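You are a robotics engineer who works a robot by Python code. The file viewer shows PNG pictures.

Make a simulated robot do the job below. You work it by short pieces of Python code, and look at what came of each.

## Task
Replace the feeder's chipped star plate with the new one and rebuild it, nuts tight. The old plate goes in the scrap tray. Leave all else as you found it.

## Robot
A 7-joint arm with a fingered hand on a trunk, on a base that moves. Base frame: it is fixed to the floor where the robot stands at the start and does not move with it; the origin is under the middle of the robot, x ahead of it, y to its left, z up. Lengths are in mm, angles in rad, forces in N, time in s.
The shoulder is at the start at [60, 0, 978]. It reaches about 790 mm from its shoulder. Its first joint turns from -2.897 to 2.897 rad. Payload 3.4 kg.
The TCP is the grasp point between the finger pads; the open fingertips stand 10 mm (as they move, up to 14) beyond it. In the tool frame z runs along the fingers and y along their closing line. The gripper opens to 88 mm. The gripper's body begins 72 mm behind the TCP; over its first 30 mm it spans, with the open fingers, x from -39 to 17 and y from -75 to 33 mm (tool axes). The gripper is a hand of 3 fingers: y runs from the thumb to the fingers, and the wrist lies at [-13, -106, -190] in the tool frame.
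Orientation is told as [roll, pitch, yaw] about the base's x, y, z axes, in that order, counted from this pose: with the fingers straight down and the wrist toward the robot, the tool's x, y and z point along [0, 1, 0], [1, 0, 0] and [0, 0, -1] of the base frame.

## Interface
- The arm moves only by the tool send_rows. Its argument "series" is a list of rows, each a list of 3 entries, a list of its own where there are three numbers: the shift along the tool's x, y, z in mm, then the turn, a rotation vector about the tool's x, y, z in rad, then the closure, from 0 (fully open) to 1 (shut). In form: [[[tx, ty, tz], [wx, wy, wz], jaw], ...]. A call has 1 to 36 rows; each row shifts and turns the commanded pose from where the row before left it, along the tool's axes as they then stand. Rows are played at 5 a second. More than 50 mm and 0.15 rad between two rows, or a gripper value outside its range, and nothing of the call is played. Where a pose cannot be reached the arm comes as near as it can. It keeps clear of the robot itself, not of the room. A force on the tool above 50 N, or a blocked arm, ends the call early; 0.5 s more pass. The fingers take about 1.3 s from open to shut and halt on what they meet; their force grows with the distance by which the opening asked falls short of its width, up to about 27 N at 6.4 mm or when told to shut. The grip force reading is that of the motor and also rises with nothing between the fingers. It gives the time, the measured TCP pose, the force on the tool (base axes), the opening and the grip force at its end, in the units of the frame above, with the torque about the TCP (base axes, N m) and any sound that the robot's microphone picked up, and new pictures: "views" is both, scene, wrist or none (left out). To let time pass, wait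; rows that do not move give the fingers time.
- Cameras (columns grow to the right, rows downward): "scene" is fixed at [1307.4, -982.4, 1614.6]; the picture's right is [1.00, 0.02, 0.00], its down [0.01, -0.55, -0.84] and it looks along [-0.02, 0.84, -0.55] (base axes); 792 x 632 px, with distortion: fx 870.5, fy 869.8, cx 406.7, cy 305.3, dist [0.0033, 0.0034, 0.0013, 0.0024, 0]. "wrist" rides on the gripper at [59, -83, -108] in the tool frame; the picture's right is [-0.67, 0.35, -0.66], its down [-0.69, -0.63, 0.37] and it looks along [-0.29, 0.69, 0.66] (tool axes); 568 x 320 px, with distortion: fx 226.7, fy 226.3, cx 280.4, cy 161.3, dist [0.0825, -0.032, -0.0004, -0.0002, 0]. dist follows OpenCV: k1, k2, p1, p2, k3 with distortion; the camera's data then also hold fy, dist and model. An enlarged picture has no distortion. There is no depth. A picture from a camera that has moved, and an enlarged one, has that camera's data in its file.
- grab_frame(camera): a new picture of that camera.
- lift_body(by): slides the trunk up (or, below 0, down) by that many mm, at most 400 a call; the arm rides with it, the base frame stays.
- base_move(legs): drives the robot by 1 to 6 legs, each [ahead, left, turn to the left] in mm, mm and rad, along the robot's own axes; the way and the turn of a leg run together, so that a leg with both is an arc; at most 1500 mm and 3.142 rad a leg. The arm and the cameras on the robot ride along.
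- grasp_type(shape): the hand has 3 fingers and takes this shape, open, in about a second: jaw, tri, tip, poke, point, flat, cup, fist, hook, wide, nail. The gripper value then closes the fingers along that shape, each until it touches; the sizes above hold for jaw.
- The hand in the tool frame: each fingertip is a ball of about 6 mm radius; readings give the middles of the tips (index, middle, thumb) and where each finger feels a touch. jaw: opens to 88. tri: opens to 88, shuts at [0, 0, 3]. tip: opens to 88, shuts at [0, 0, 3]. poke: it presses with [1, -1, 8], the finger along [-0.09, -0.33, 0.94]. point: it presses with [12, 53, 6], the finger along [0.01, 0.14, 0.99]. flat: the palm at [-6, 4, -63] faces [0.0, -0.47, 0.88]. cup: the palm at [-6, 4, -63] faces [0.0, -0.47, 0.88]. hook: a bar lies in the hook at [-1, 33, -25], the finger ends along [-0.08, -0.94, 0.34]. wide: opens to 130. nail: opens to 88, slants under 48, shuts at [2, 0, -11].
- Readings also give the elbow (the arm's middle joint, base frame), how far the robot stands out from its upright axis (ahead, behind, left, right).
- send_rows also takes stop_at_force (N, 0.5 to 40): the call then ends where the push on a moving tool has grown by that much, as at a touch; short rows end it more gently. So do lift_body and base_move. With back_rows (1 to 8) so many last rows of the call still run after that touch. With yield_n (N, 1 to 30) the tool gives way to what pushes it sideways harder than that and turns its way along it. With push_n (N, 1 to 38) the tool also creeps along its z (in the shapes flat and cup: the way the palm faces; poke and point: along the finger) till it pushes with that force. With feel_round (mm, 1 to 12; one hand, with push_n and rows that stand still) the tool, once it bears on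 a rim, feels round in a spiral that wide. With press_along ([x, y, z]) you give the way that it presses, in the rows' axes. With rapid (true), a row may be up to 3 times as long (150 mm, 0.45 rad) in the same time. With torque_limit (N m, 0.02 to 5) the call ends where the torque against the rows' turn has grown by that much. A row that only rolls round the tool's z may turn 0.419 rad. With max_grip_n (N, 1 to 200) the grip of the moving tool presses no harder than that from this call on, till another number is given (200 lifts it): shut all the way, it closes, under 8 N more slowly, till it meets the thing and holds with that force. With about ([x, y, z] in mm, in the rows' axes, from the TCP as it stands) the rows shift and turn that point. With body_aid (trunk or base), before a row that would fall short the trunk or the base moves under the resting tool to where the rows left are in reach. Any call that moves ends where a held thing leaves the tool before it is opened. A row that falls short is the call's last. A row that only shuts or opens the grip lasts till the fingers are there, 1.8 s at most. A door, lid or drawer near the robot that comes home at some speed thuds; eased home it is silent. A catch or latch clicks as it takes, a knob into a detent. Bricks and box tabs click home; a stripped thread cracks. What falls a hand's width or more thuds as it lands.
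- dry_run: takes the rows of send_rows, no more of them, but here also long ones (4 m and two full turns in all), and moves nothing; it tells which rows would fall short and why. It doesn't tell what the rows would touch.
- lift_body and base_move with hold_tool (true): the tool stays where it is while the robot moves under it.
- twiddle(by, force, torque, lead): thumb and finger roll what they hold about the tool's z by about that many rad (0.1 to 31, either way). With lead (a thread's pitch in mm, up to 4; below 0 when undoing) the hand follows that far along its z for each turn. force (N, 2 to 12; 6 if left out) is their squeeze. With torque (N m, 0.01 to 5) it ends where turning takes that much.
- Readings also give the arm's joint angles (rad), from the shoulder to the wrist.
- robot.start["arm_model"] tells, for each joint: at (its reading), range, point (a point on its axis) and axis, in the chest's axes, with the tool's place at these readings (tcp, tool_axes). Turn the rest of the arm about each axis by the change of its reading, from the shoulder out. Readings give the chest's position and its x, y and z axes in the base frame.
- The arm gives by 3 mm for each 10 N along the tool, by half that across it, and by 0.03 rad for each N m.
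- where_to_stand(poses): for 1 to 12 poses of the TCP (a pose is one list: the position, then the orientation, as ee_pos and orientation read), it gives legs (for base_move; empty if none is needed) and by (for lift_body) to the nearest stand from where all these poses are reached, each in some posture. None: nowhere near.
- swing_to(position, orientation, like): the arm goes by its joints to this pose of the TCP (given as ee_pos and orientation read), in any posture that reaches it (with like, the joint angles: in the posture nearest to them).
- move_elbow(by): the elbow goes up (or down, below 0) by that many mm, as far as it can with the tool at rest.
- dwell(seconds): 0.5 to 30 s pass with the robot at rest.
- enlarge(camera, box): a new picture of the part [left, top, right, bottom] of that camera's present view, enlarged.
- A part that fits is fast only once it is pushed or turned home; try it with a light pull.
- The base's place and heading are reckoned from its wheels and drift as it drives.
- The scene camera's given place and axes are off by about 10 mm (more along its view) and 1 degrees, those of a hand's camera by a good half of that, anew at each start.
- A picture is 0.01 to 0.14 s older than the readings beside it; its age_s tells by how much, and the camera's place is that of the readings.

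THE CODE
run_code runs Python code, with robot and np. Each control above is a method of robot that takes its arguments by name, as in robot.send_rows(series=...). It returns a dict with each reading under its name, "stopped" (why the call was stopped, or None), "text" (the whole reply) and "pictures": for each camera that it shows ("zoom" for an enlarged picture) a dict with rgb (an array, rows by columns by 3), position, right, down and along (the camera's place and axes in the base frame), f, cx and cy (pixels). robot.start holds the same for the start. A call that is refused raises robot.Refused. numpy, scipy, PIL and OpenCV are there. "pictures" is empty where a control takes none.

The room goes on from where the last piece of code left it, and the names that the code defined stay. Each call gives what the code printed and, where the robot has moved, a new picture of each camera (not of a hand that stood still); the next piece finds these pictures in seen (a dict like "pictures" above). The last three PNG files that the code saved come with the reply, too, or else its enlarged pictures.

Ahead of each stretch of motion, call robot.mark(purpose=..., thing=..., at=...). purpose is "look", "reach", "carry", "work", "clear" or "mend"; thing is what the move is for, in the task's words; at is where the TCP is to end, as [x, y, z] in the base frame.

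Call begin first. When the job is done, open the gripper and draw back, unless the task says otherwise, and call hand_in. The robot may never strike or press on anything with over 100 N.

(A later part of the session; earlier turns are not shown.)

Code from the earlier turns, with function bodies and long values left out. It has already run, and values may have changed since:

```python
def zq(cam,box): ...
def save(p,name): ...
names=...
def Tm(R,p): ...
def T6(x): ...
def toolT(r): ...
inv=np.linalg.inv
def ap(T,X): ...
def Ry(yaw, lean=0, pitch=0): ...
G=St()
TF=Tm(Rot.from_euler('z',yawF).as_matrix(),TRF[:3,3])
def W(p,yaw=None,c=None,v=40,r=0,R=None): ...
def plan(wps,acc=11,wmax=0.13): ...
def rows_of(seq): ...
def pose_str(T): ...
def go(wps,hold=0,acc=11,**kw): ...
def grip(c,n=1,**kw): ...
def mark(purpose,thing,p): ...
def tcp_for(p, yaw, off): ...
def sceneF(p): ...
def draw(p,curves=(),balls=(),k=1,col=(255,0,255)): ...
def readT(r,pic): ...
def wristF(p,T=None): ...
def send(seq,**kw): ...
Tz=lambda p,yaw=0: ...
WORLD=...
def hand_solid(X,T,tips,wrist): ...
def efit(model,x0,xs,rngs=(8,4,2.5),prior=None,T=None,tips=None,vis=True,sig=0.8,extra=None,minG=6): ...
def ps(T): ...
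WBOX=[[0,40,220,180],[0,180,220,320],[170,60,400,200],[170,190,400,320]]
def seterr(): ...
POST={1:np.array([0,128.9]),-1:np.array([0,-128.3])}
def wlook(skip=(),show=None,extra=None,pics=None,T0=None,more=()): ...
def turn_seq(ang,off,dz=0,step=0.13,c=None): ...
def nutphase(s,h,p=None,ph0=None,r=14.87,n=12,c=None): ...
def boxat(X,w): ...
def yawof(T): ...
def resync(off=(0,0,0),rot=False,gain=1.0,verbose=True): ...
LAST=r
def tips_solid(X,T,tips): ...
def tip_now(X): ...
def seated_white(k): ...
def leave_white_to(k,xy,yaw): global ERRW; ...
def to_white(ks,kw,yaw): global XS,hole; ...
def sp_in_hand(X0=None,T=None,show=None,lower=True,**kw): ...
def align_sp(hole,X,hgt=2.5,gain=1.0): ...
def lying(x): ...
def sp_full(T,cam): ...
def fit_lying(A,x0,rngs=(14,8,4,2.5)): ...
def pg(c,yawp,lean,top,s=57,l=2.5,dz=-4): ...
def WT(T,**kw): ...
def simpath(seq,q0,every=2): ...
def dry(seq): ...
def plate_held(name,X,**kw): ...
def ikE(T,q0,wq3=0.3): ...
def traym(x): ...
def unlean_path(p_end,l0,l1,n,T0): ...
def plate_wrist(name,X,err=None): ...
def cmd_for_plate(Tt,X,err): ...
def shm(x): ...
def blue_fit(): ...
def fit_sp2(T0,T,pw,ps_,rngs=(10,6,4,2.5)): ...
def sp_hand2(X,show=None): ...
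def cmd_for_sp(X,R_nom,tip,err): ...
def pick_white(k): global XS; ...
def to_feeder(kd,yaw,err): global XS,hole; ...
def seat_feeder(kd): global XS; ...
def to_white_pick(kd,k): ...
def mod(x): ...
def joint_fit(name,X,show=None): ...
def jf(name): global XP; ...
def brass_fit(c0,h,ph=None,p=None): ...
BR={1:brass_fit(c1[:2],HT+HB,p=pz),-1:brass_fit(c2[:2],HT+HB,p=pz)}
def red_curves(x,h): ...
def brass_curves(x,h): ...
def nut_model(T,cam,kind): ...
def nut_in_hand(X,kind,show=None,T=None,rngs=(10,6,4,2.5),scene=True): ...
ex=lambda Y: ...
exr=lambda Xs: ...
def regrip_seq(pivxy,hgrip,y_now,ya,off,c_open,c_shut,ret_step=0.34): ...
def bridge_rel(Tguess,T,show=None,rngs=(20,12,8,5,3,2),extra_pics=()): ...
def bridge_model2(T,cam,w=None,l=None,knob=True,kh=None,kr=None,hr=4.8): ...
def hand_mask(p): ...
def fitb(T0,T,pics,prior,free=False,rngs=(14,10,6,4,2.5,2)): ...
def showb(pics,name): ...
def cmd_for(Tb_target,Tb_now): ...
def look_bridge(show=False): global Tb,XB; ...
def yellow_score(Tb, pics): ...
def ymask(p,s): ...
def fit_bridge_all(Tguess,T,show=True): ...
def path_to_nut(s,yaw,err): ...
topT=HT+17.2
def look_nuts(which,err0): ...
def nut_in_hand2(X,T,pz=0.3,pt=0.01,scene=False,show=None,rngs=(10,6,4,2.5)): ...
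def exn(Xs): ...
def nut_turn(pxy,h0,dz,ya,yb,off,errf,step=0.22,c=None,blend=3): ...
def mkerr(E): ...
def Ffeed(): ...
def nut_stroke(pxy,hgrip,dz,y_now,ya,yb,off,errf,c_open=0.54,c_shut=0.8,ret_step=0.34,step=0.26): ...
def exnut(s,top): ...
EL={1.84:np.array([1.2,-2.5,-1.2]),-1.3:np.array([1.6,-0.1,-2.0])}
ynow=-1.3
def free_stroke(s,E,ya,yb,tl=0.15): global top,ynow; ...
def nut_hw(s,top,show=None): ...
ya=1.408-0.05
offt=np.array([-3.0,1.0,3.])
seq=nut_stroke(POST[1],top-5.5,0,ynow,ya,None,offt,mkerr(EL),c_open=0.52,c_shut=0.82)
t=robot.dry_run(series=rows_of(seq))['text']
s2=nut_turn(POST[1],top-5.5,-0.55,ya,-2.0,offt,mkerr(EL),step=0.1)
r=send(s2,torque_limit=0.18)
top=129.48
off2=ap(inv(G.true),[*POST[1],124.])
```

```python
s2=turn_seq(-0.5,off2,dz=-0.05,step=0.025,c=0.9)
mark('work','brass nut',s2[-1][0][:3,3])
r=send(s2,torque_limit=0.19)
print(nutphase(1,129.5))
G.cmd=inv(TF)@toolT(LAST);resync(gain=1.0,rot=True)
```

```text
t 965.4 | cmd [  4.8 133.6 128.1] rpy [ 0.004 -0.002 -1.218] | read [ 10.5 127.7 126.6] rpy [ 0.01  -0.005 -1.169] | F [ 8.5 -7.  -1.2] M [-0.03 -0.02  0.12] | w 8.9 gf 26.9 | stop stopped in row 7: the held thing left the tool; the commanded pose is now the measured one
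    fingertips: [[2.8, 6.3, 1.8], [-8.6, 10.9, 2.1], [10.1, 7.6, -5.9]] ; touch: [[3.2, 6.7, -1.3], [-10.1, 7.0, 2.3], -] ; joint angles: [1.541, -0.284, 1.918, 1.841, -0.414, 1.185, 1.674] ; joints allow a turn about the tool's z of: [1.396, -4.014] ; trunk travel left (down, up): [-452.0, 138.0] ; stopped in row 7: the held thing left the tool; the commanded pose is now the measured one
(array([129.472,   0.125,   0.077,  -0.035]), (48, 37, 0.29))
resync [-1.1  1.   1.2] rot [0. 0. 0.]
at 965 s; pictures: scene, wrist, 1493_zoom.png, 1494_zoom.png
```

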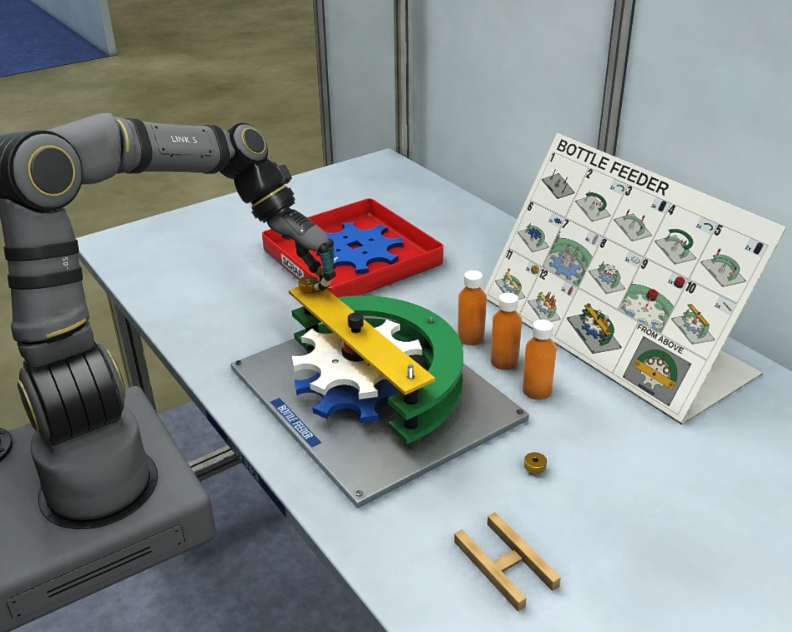

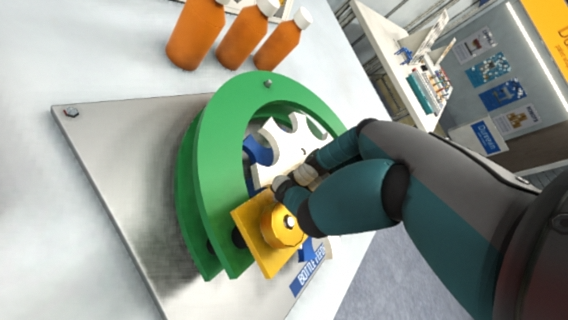

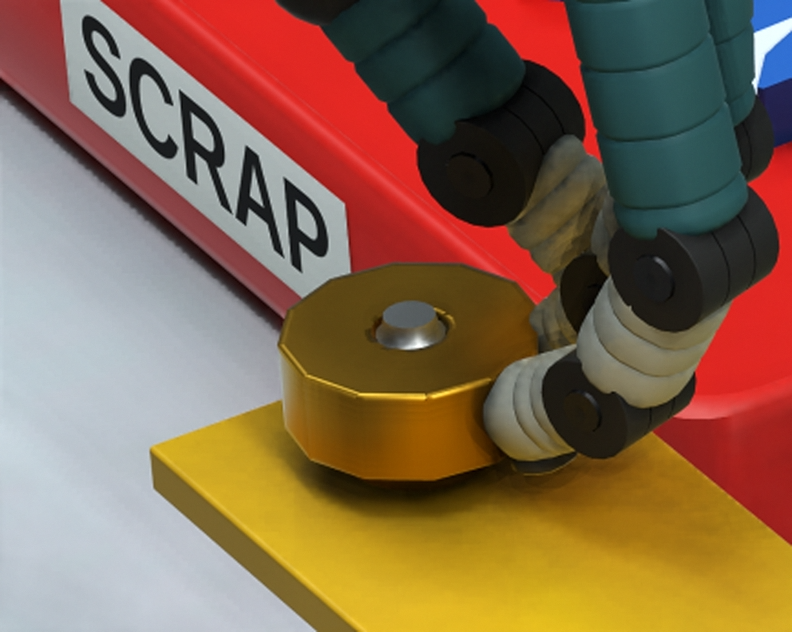

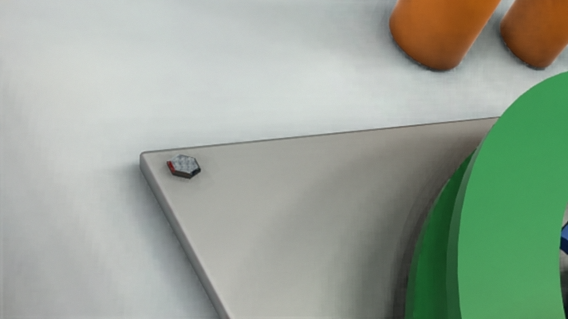

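```python
p0=G.cmd[:3,3].copy();R0=G.cmd[:3,:3].copy()
yg=-1.1;offc=np.array([-1.0,1.0,3.])
errn=np.array([0.3,-1.0,-1.0])
pg=tcp_for([*POST[1],top-5.4],yg,offc)-errn
print(p0,pg)
seq=[(Tm(R0,p0+[1.5,-1.2,3]),0.88),(Tm(R0,p0+[2,-1.6,10]),0.88),(Tm(R0,p0+[1,-1,17]),0.86)]
seq+=[(Tm(Ry(-1.14),(p0+[1,-1,17])*.6+(pg+[0,0,16])*.4),0.7),(Tm(Ry(yg),pg+[0,0,16]),0.54),(Tm(Ry(yg),pg+[0,0,16]),0.52)]
mark('mend','brass nut',pg+[0,0,16])
r=send(seq)
G.err=errn.copy();wlook(skip=('old',),extra=exnut(1,top));seterr();print(ap(inv(G.true),[*POST[1],124.]))
print(nutphase(1,129.5))
```

```text
[  9.391 128.68  127.826] [  1.095 130.054 128.085]
Traceback (most recent call last):
  File "code235", line 9, in <module>
    r=send(seq)
  File "code22", line 4, in send
    part=seq[i:i+36];r=robot.send_rows(series=rows_of(part),**kw)
                       ~~~~~~~~~~~~~~~^^^^^^^^^^^^^^^^^^^^^^^^^^^
Refused: row 4 steps farther than a row can; nothing moved
at 965 s; pictures: scene, wrist
```

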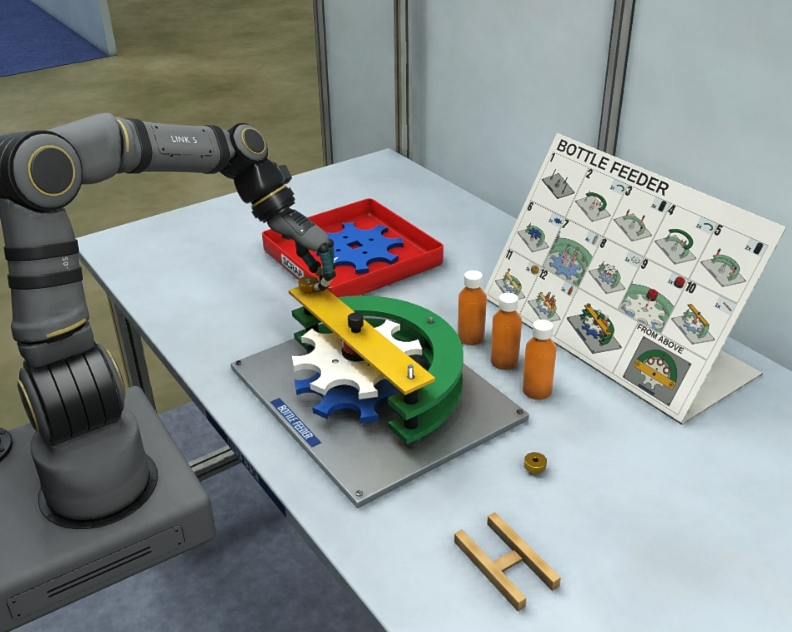

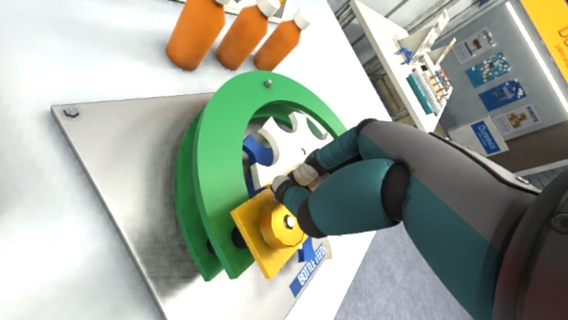

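```python
import types
used=set()
for k,v in list(globals().items()):
    if isinstance(v,types.FunctionType) and v.__globals__ is globals():
        def names(co):
            s=set(co.co_names)
            for c in co.co_consts:
                if isinstance(c,types.CodeType): s|=names(c)
            return s
        used|={(n) for n in names(v.__code__) if n in globals() and not callable(globals()[n]) and not isinstance(globals()[n],types.ModuleType)}
print(sorted(used))
```

```text
['A', 'AM', 'BASE', 'BB', 'BM', 'BR', 'DEST', 'ERRW', 'FA', 'FB', 'FC', 'FD', 'G', 'HG', 'HI', 'HOL', 'HT', 'HW', 'KC', 'LAST', 'LO', 'MD', 'NM', 'NP', 'NPc', 'NPph', 'OB', 'OF', 'OFFN', 'OFFS', 'OST', 'OW', 'OWT', 'P', 'POST', 'R0', 'RF', 'S0', 'SC', 'SP', 'SPUT', 'SPW', 'STUD', 'T', 'TCW', 'TC_nom', 'TCn', 'TF', 'TFS', 'TRF0', 'Tb', 'Tch', 'VIEWS', 'WB', 'WBOX', 'WORLD', 'XB', 'XN', 'XP', 'XR', 'XS', 'YAW', 'Z3', 'ZL', 'ZR', 'c', 'cor', 'hole', 'keys', 'ks', 'offb', 'p', 'pz', 'q', 'robot', 'top', 'topT', 'wp', 'x', 'ynow']
at 965 s; pictures: none, as the robot has not moved
```

```python
R0=np.array([[0.,1,0],[1,0,0],[0,0,-1]])
print(pose_str(G.cmd),pose_str(inv(TF)@toolT(LAST)))
assert abs(yawof(G.cmd)+1.169)<0.01
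Rn=G.cmd[:3,:3].copy();p0=G.cmd[:3,3].copy()
pg=tcp_for([*POST[1],top-5.4],yg,offc)-errn
print(p0,pg)
seq=[(Tm(Rn,p0+[1.5,-1.2,3]),0.88),(Tm(Rn,p0+[2,-1.6,10]),0.88),(Tm(Rn,p0+[1,-1,17]),0.86)]
seq+=[(Tm(Ry(-1.14),(p0+[1,-1,17])*.6+(pg+[0,0,16])*.4),0.7),(Tm(Ry(yg),pg+[0,0,16]),0.54),(Tm(Ry(yg),pg+[0,0,16]),0.52)]
print(np.round([np.r_[a,b,c] for a,b,c in rows_of(seq)],2))
mark('mend','brass nut',pg+[0,0,16])
r=send(seq)
G.err=errn.copy();wlook(skip=('old',),extra=exnut(1,top));seterr();print(ap(inv(G.true),[*POST[1],124.]))
print(nutphase(1,129.5))
```

```text
[  9.4 128.7 127.8] rpy [ 0.01  -0.005 -1.169] [ 10.5 127.7 126.6] rpy [ 0.01  -0.005 -1.169]
[  9.391 128.68  127.826] [  0.138 131.245 128.08 ]
[[ 0.94  1.71 -2.98  0.   -0.   -0.    0.88]
 [ 0.37  0.6  -6.99  0.   -0.   -0.    0.88]
 [-0.62 -0.91 -7.01  0.   -0.   -0.    0.86]
 [-3.22 -2.92  0.25  0.01 -0.01 -0.03  0.7 ]
 [-4.7  -4.51  0.45  0.    0.   -0.04  0.54]
 [ 0.   -0.    0.    0.    0.   -0.    0.52]]
t 968.1 | cmd [  0.1 131.2 144.1] rpy [ 0.   0.  -1.1] | read [ -0.8 134.3 142.7] rpy [-0.004  0.003 -1.098] | F [-0.4 -0.3  0. ] M [-0.02  0.03  0.01] | w 39.1 gf 0.1 | stop None
    fingertips: [[5.1, 26.9, 3.4], [-8.9, 27.3, 2.9], [0.1, -28.1, 3.2]] ; joint angles: [1.408, -0.169, 1.855, 1.861, -0.511, 1.234, 1.676] ; joints allow a turn about the tool's z of: [1.396, -3.84] ; trunk travel left (down, up): [-452.0, 138.0]
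TRUE [ -1.8 132.5 142.3] rpy [-0.005 -0.002 -1.096] true-cmd [-1.917  1.284 -1.81  -0.004  0.003  0.004] | true-read [-1.  -1.7 -0.5] [ 0.1  0.5 -1.3] sd [0.04 0.04 0.07] (405, 391, 0.2) coarse [-1.5   0.75  0.  ]
[ 0.011  4.01  18.277]
(array([129.474,   0.124,   0.084,  -0.036]), (44, 37, 0.18))
at 968 s; pictures: scene, wrist, 1501_zoom.png, 1502_zoom.png, 1503_zoom.png
```

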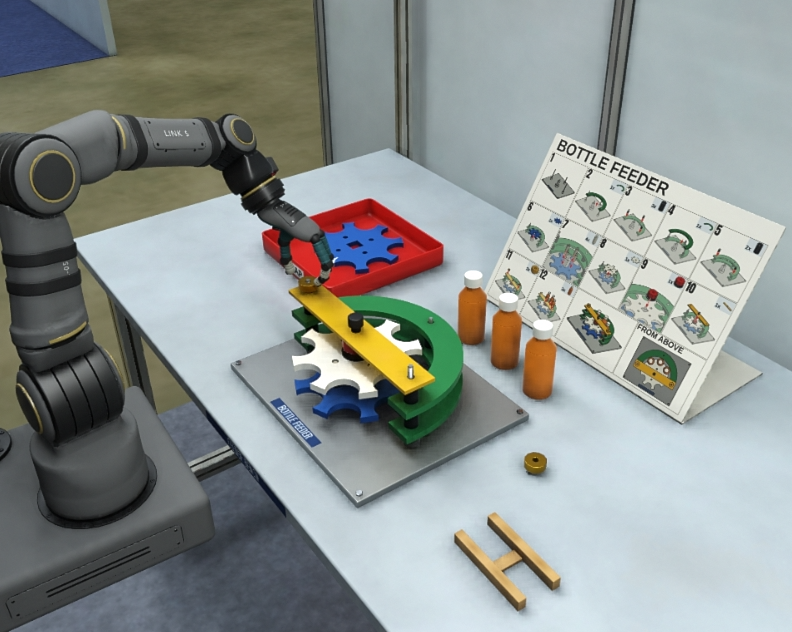

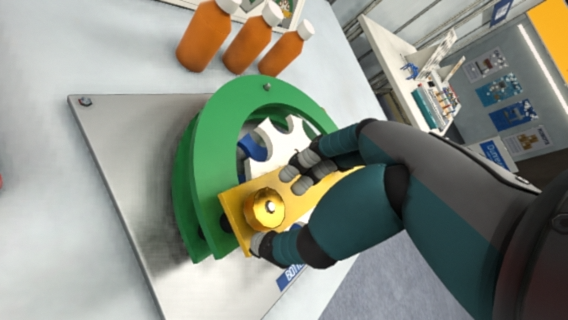

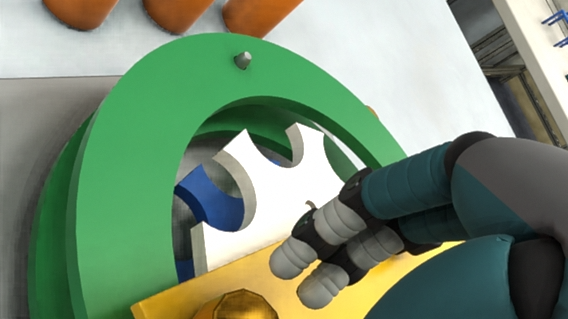

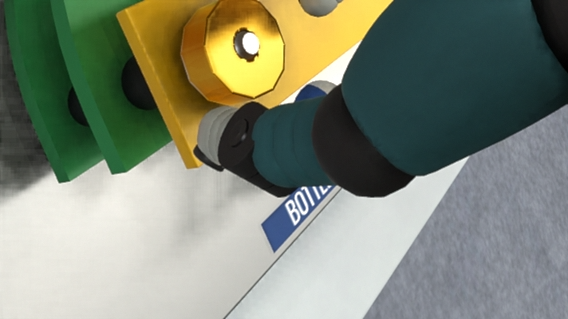

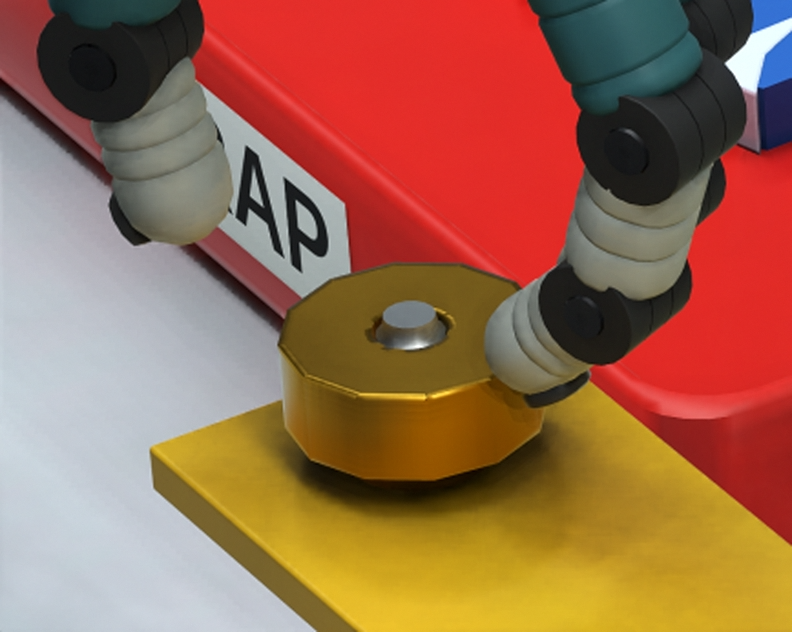

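```python
pg=tcp_for([*POST[1],top-5.4],yg,offc)-G.err+[0.2,-0.4,0]
mark('mend','brass nut',pg)
r=go([W(pg+[0,0,10],yaw=yg,v=8,r=3),W(pg,yaw=yg,v=8)],stop_at_force=5)
if not r['stopped']: r=grip(0.83,max_grip_n=200)
wlook(skip=('old',),extra=exnut(1,top));off2=ap(inv(G.true),[*POST[1],124.]);print(off2)
print(nutphase(1,129.5))
```

```text
t 969.4 | cmd [  2.6 128.6 128.9] rpy [ 0.   0.  -1.1] | read [ -0.9 130.6 128.3] rpy [-0.004  0.003 -1.098] | F [-0.5  0.5  0.3] M [-0.01 -0.01 -0.01] | w 39.1 gf 0.1 | stop None
    fingertips: [[5.1, 26.9, 3.4], [-8.9, 27.3, 2.9], [0.1, -28.1, 3.2]] ; joint angles: [1.44, -0.209, 1.862, 1.892, -0.48, 1.176, 1.669] ; joints allow a turn about the tool's z of: [1.571, -4.014] ; trunk travel left (down, up): [-452.0, 138.0]
t 970.8 | cmd [  2.6 128.6 128.9] rpy [ 0.   0.  -1.1] | read [  0.3 130.9 126.4] rpy [-0.004  0.003 -1.096] | F [-1.6  1.6  0.8] M [-0.03  0.01  0.04] | w 19.0 gf 21.7 | stop None
    mean force: [-0.76, 0.47, 0.15] ; fingertips: [[2.2, 16.8, 3.4], [-9.0, 15.2, 3.0], [0.4, -16.8, 2.6]] ; touch: [[0.6, 13.6, 2.6], [-6.7, 13.5, 2.5], [-1.2, -13.8, 2.8]] ; joint angles: [1.442, -0.213, 1.866, 1.89, -0.478, 1.175, 1.667] ; joints allow a turn about the tool's z of: [1.571, -4.014] ; trunk travel left (down, up): [-452.0, 138.0]
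TRUE [  0.3 130.5 126.9] rpy [-0.005 -0.002 -1.094] true-cmd [-2.24   1.961 -1.957 -0.004  0.004  0.006] | true-read [-0.  -0.4  0.5] [-0.8 -0.4 -0.5] sd [0.04 0.04 0.06] (383, 373, 0.19) coarse [ 0.75 -0.75  0.75]
[-1.009  1.29   2.941]
(array([129.478,   0.132,   0.086,  -0.04 ]), (46, 37, 0.19))
at 971 s; pictures: scene, wrist, 1509_zoom.png, 1510_zoom.png, 1511_zoom.png
```

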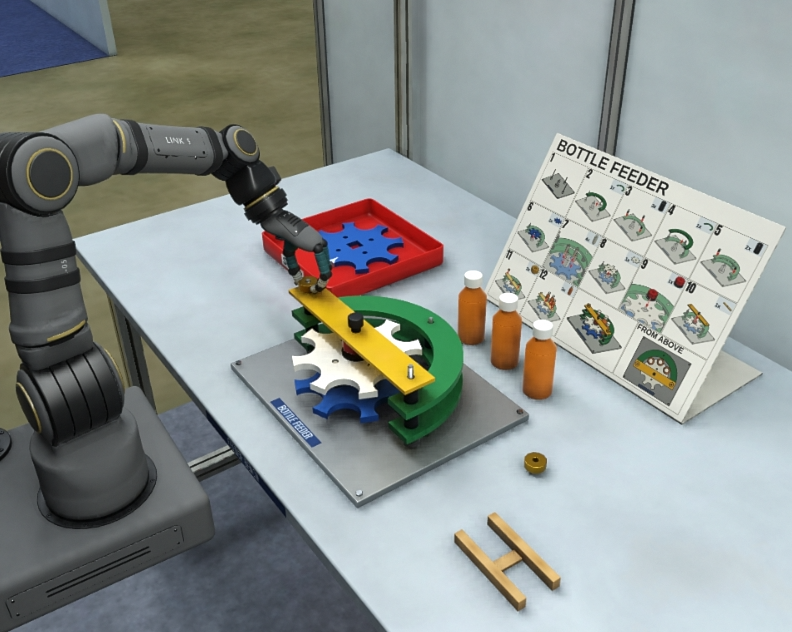

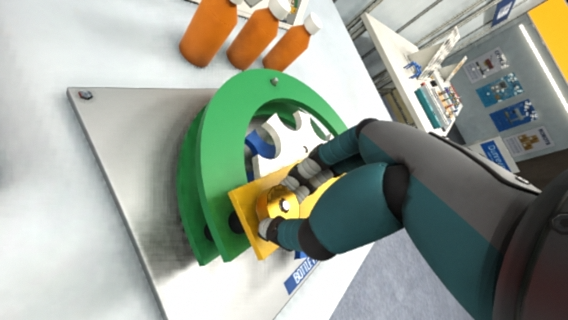

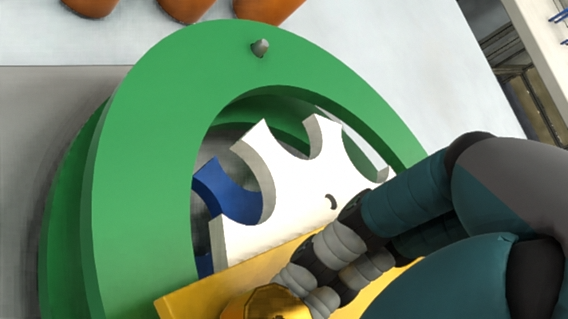

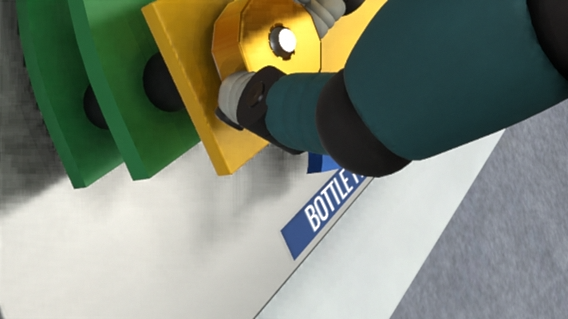

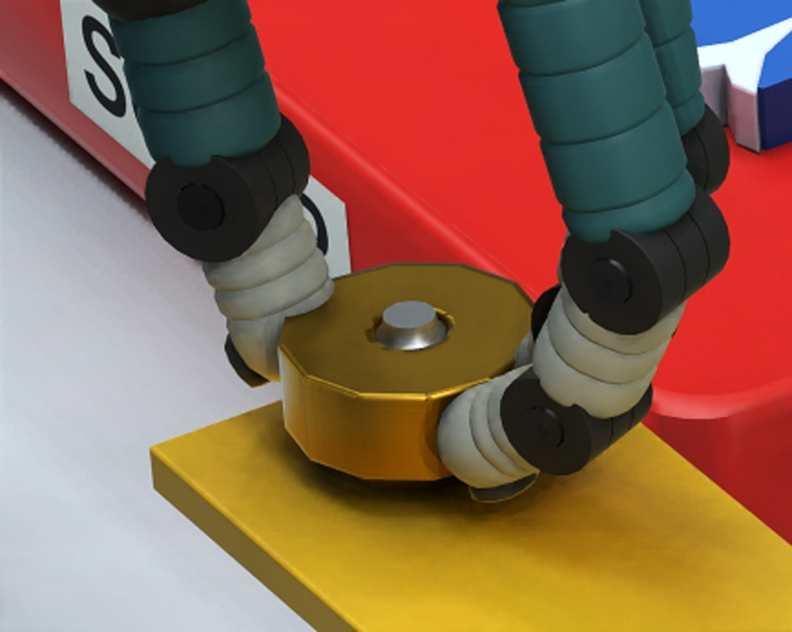

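```python
s2=turn_seq(-0.36,off2,dz=0,step=0.025,c=0.875)
mark('work','brass nut',s2[-1][0][:3,3])
r=send(s2,torque_limit=0.3)
print(nutphase(1,129.5))
```

```text
t 975.9 | cmd [  3.1 128.3 128.9] rpy [ 0.    0.   -1.46] | read [ -0.9 129.9 128. ] rpy [-0.007 -0.002 -1.447] | F [-3.1  2.7 -0.7] M [-0.01 -0.    0.38] | w 17.6 gf 27.5 | stop None
    fingertips: [[3.5, 16.4, 3.3], [-9.3, 14.6, 3.0], [-2.4, -16.5, 1.4]] ; touch: [[3.6, 13.9, 2.6], [-8.2, 12.2, 3.3], [-1.5, -14.2, 1.5]] ; joint angles: [1.646, -0.433, 1.948, 1.726, -0.243, 1.36, 1.777] ; joints allow a turn about the tool's z of: [1.222, -4.363] ; trunk travel left (down, up): [-452.0, 138.0]
(array([129.457,   0.042,   0.073,  -0.035]), (29, 22, 0.27))
at 976 s; pictures: scene, wrist, 1514_zoom.png
```

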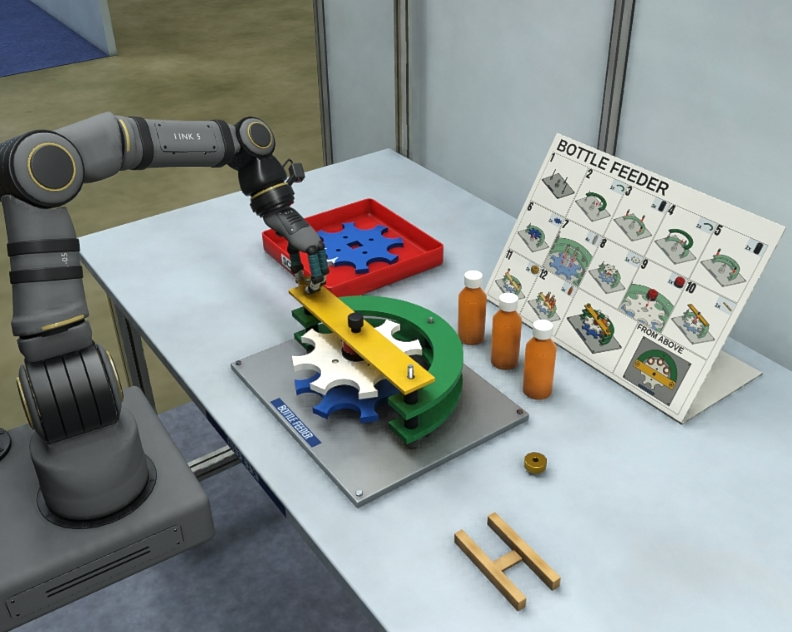

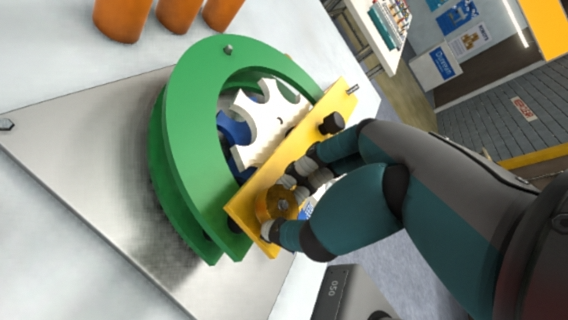

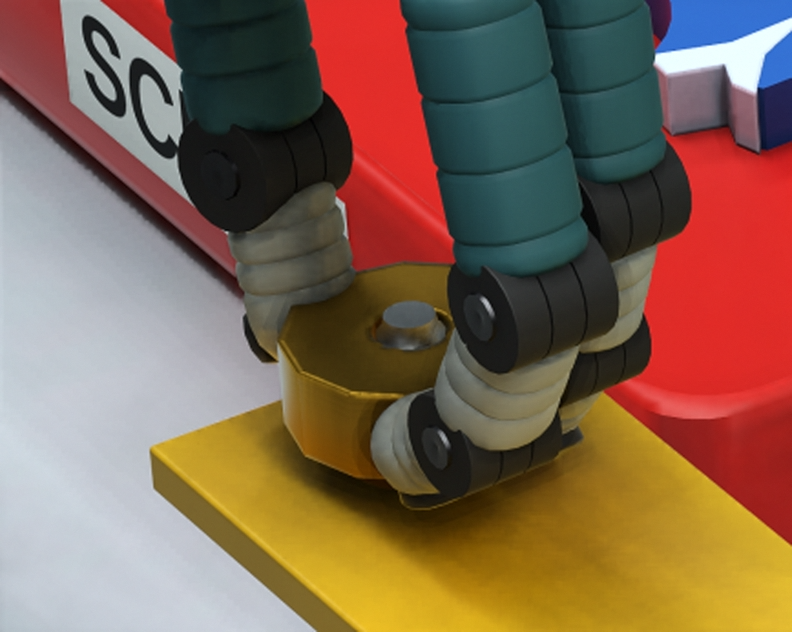

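```python
s2=turn_seq(-0.12,off2,dz=0,step=0.025)
mark('work','brass nut',s2[-1][0][:3,3])
r=send(s2,torque_limit=0.1)
print(nutphase(1,129.5))
```

```text
t 977.4 | cmd [  3.1 128.3 128.9] rpy [ 0.    0.   -1.46] | read [ -1.3 130.  127.9] rpy [-0.003 -0.004 -1.515] | F [-1.5  0.3 -0.2] M [-0.05 -0.04  0.4 ] | w 17.5 gf 26.8 | stop stopped in row 5: the torque grew by the amount asked; the commanded pose is now the measured one
    fingertips: [[5.0, 15.7, 3.5], [-10.4, 15.4, 3.4], [-2.3, -16.4, 2.5]] ; touch: [[3.3, 13.6, 3.1], [-9.3, 10.7, 3.1], [-0.8, -13.2, 2.0]] ; joint angles: [1.674, -0.475, 1.95, 1.693, -0.201, 1.4, 1.803] ; joints allow a turn about the tool's z of: [1.047, -4.538] ; trunk travel left (down, up): [-452.0, 138.0] ; stopped in row 5: the torque grew by the amount asked; the commanded pose is now the measured one
(array([129.425,   0.047,   0.071,  -0.033]), (25, 19, 0.24))
at 977 s; pictures: scene, wrist, 1517_zoom.png
```

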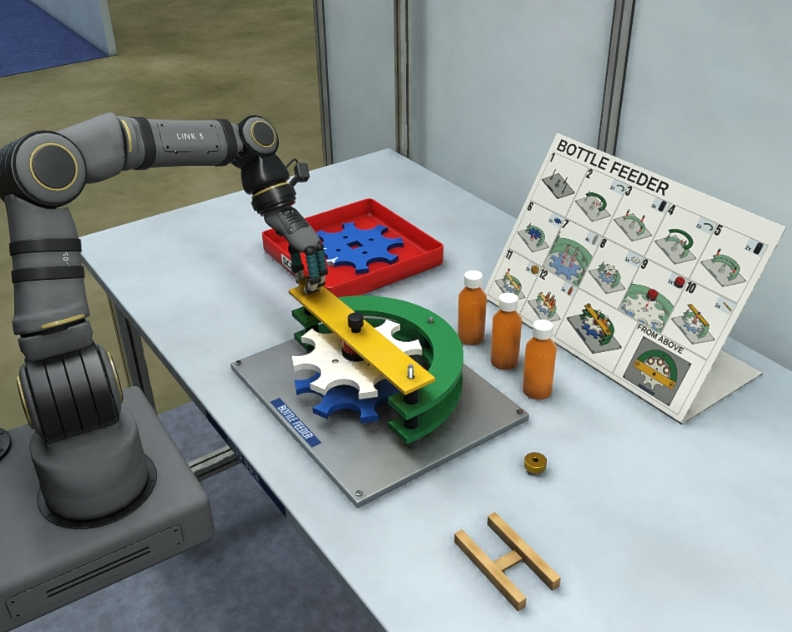

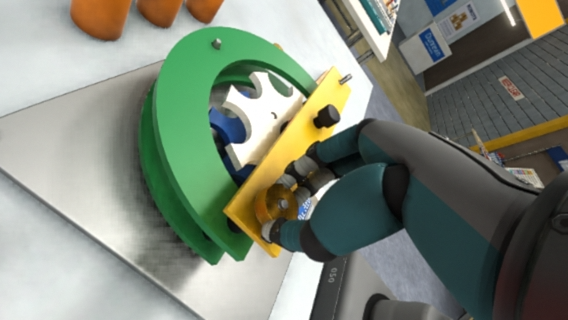

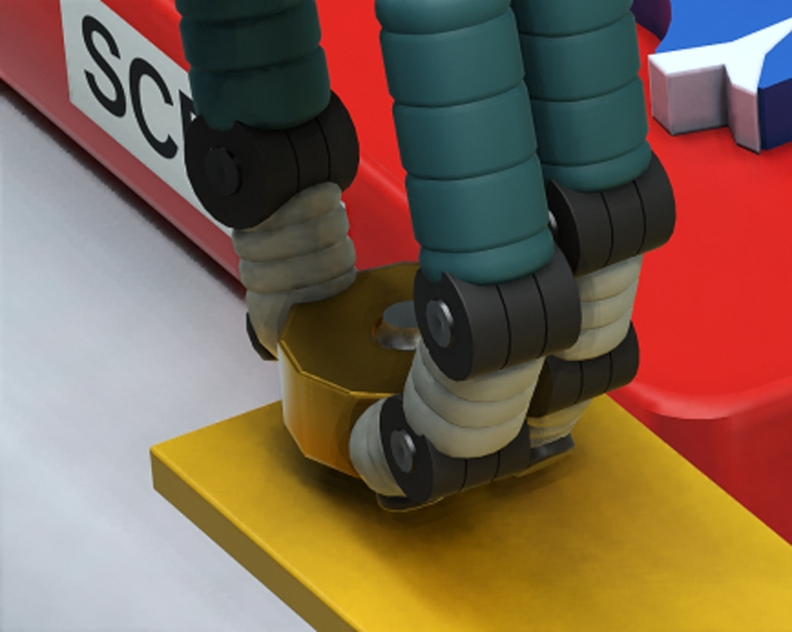

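```python
G.cmd=inv(TF)@toolT(LAST);resync(gain=1.0,rot=True)
WORLD['nuts'][1]=np.array([*POST[1],112.3])
yw=0.27
tgt=path_to_nut(-1,yw,np.array([-3.,2.,0.]));print(tgt)
p0=G.cmd[:3,3].copy()
wps=[W(p0+[0,0,42],R=G.cmd[:3,:3],c=0.52,r=22),W([75,-150,175],yaw=-0.1,c=0.54,r=70),W([tgt[0],tgt[1],130],yaw=yw,c=0.54,r=60),W(tgt,yaw=yw,c=0.54,v=30)]
keepc=G.c;G.c=0.52;seq=plan(wps);G.c=keepc
print(len(seq));dry([(G.cmd.copy(),0.52)]+seq);simpath(seq,LAST['joint angles'],2)
for T_,c_ in seq[-9:]: print(T_[:3,3].round(),ap(T_,[59,-83,-108]).round())
```

```text
resync [ 1.1  0.1 -0.3] rot [0. 0. 0.]
[ 109.194 -255.673   26.6  ]
22
every row is in reach
fingertips at the last pose, as now bent (base frame): [[1442.0, -141.0, 853.0], [1453.0, -151.0, 853.0], [1428.0, -172.0, 854.0]]
0 [ -0. 130. 133.] [ 1.67 -0.47  1.95  1.68 -0.21  1.42  1.8 ] dq 0.02 e 0.0 [-321.  177.  373.]
2 [  2. 122. 167.] [ 1.66 -0.41  1.91  1.62 -0.26  1.48  1.74] dq 0.04 e 0.0 [-324.  164.  380.]
4 [ 14.  76. 171.] [ 1.57 -0.2   1.83  1.76 -0.47  1.29  1.59] dq 0.12 e 0.0 [-336.  114.  399.]
6 [ 28.  27. 172.] [ 1.59  0.12  1.87  1.86 -0.78  1.18  1.47] dq 0.16 e 0.0 [-340.   32.  406.]
8 [ 41. -23. 173.] [ 1.67  0.33  1.87  1.89 -0.93  1.05  1.21] dq 0.15 e 0.0 [-350.  -23.  396.]
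10 [ 54. -73. 174.] [ 1.66  0.53  1.78  1.84 -1.    0.96  0.85] dq 0.19 e 0.0 [-355.  -74.  374.]
12 [  68. -122.  172.] [ 1.59  0.76  1.71  1.7  -1.01  0.97  0.44] dq 0.21 e 0.0 [-350. -124.  338.]
14 [  85. -179.  161.] [ 1.47  1.    1.65  1.44 -1.    1.06 -0.02] dq 0.24 e 0.0 [-326. -160.  290.]
16 [ 104. -238.  126.] [ 1.29  1.21  1.62  1.05 -0.97  1.21 -0.5 ] dq 0.23 e 0.0 [-281. -173.  240.]
18 [ 109. -256.   73.] [ 1.27  1.31  1.58  1.03 -1.    1.16 -0.6 ] dq 0.05 e 0.0 [-276. -180.  213.]
20 [ 109. -256.   32.] [ 1.3   1.37  1.54  1.09 -1.03  1.08 -0.6 ] dq 0.03 e 0.0 [-281. -187.  196.]
21 [ 109. -256.   27.] [ 1.3   1.38  1.53  1.1  -1.04  1.07 -0.6 ] dq 0.01 e 0.0 [-282. -187.  194.]
[  74. -144.  169.] [ -2. -76. 277.]
[  85. -179.  161.] [   1. -120.  269.]
[  96. -213.  147.] [   6. -165.  255.]
[ 104. -238.  126.] [   9. -201.  234.]
[ 108. -251.  101.] [  12. -217.  209.]
[ 109. -256.   73.] [  13. -221.  181.]
[ 109. -256.   47.] [  13. -221.  155.]
[ 109. -256.   32.] [  13. -221.  140.]
[ 109. -256.   27.] [  13. -221.  135.]
at 977 s; pictures: scene, wrist, 1519_zoom.png
```

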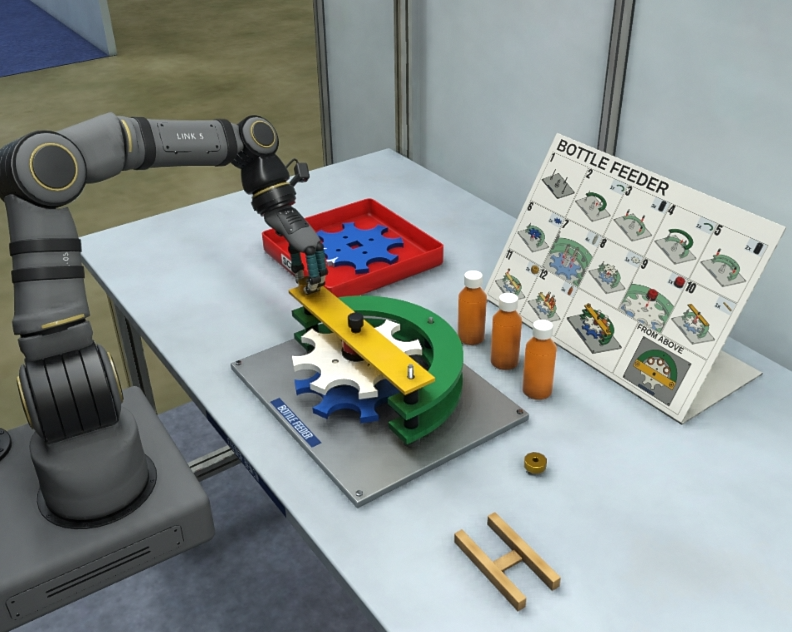

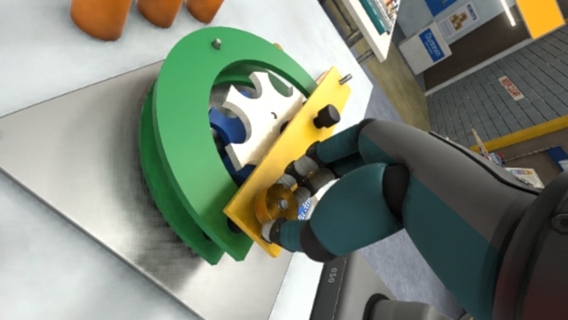

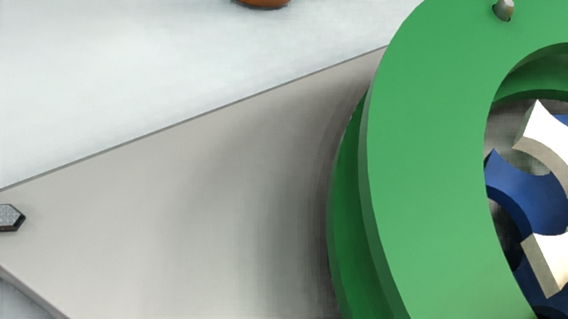

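```python
mark('clear','brass nut',p0+[0,0,42])
r=grip(0.52)
G.cmd=inv(TF)@toolT(LAST);resync(gain=1.0,rot=True);p0=G.cmd[:3,3].copy()
wps[0]=W(p0+[0,0,42],R=G.cmd[:3,:3],c=0.52,r=22)
mark('reach','brass nut',tgt)
r=go(wps)
print(nutphase(1,129.5))
T=look_nuts((-1,),np.array([-3,2,0.]));seterr()
print(ap(inv(T),[BR[-1][1],BR[-1][2],topT]))
```

```text
t 978.7 | cmd [ -0.2 130.1 127.6] rpy [-0.003 -0.004 -1.515] | read [ -0.8 129.7 127.6] rpy [-0.002 -0.004 -1.527] | F [-0.3  0.3  0.9] M [ 0.02 -0.   -0.02] | w 42.6 gf 0.1 | stop None
    mean force: [-0.49, -0.58, -0.24] ; fingertips: [[4.7, 27.3, 3.3], [-9.0, 27.7, 3.2], [-0.2, -27.6, 1.7]] ; joint angles: [1.679, -0.48, 1.951, 1.688, -0.194, 1.405, 1.806] ; joints allow a turn about the tool's z of: [1.047, -4.538] ; trunk travel left (down, up): [-452.0, 138.0]
resync [ 1.4  0.2 -0.1] rot [0. 0. 0.]
t 984.3 | cmd [ 109.2 -255.7   26.6] rpy [0.   0.   0.27] | read [ 109.2 -255.1   25. ] rpy [0.003 0.002 0.274] | F [-0.7  0.  -0.5] M [-0.01  0.02 -0.02] | w 41.3 gf 0.1 | stop None
    fingertips: [[4.7, 27.3, 3.3], [-8.6, 26.0, 3.1], [0.3, -27.2, 2.0]] ; joint angles: [1.302, 1.391, 1.545, 1.101, -1.054, 1.075, -0.593] ; joints allow a turn about the tool's z of: [2.269, -0.349] ; trunk travel left (down, up): [-452.0, 138.0]
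(array([129.46 ,   0.049,   0.076,  -0.037]), (49, 43, 0.22))
TRUE [ 103.1 -252.5   30.5] rpy [-0.001 -0.001  0.274] true-cmd [-6.089  3.141  3.89  -0.001 -0.001  0.004] [0.07 0.09 0.13] (121, 105, 0.25) [-2.25  0.75  3.  ]
[-3.715  3.632 22.898]
at 984 s; pictures: scene, wrist, a.png
```

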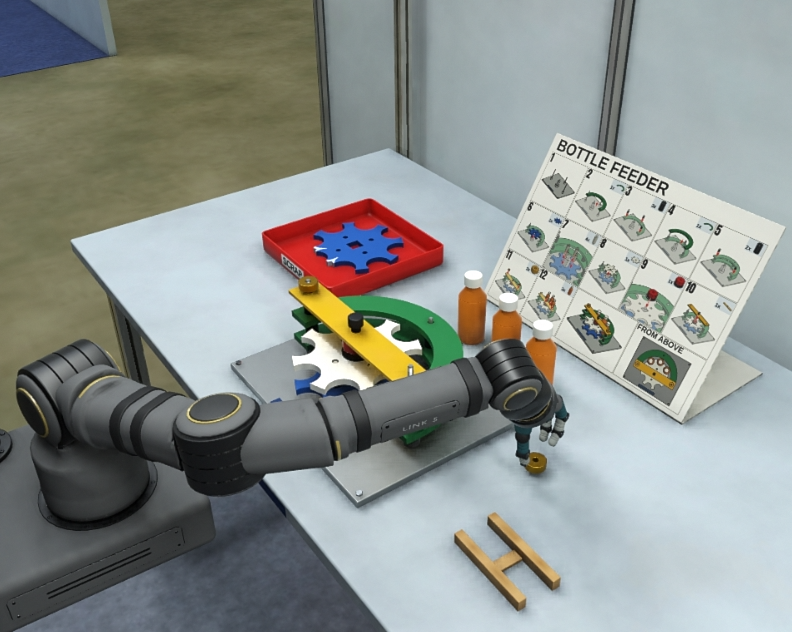

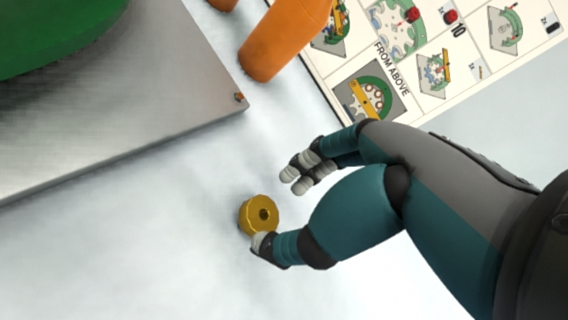

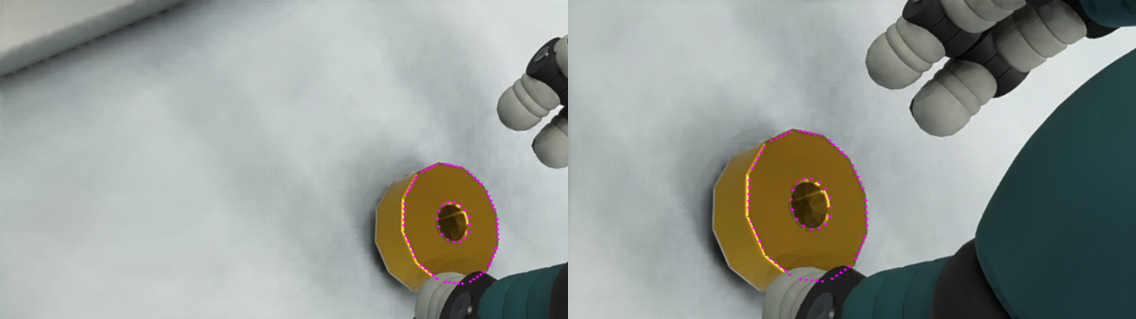

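```python
G.err=np.array([-3,2,-0.5]);keepn=WORLD['nuts'][-1].copy();WORLD['nuts'][-1]=np.array([0,0,-500.])
wlook(skip=('bridge','old'),more=brass_curves(BR[-1],topT),show='a.png');seterr()
print(ap(inv(G.true),[BR[-1][1],BR[-1][2],topT]))
A_,B_=readT(LAST,zq('wrist',WBOX[0]));print(ps(A_),ps(B_))
```

```text
TRUE [ 104.1 -253.    29.1] rpy [-0.002 -0.     0.275] true-cmd [-5.107  2.722  2.54  -0.002 -0.001  0.005] | true-read [-5.1  2.1  4.1] [-4.8  2.8  3.9] sd [0.13 0.22 0.31] (75, 70, 0.49) coarse [-1.5   0.75  3.  ]
[-3.021  2.816 21.548]
[ 109.2 -255.1   25. ] rpy [-3.14  -0.003  1.845] [ 108.8 -255.8   25.2] rpy [-3.14  -0.     1.841]
at 984 s; pictures: a.png
```

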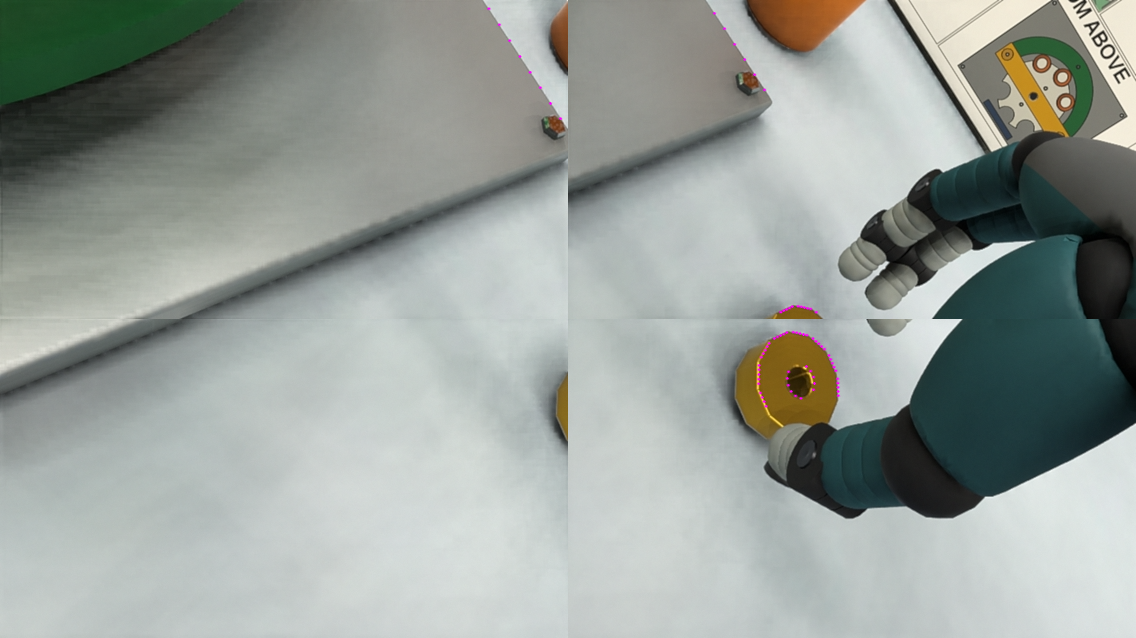

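```python
p=sceneF(zq('scene',boxat([110,-255,20],70)));ims=[]
for z in (26.0,29.1):
    T=G.true.copy();T[:3,3]=np.array([104.1,-253,29.1])+(z-29.1)*np.array([-0.7,0.36,1])
    cs=[]
    for t in LAST['fingertips']:
        c=ap(T,t);a=np.linspace(0,2*np.pi,24)[:,None];cs.append(c+6*(np.cos(a)*np.array(p['right'])+np.sin(a)*np.array(p['down'])))
    ims.append(draw(p,cs+brass_curves(BR[-1],topT)))
save(np.hstack(ims),'a.png')
```

```text
at 984 s; pictures: a.png
```

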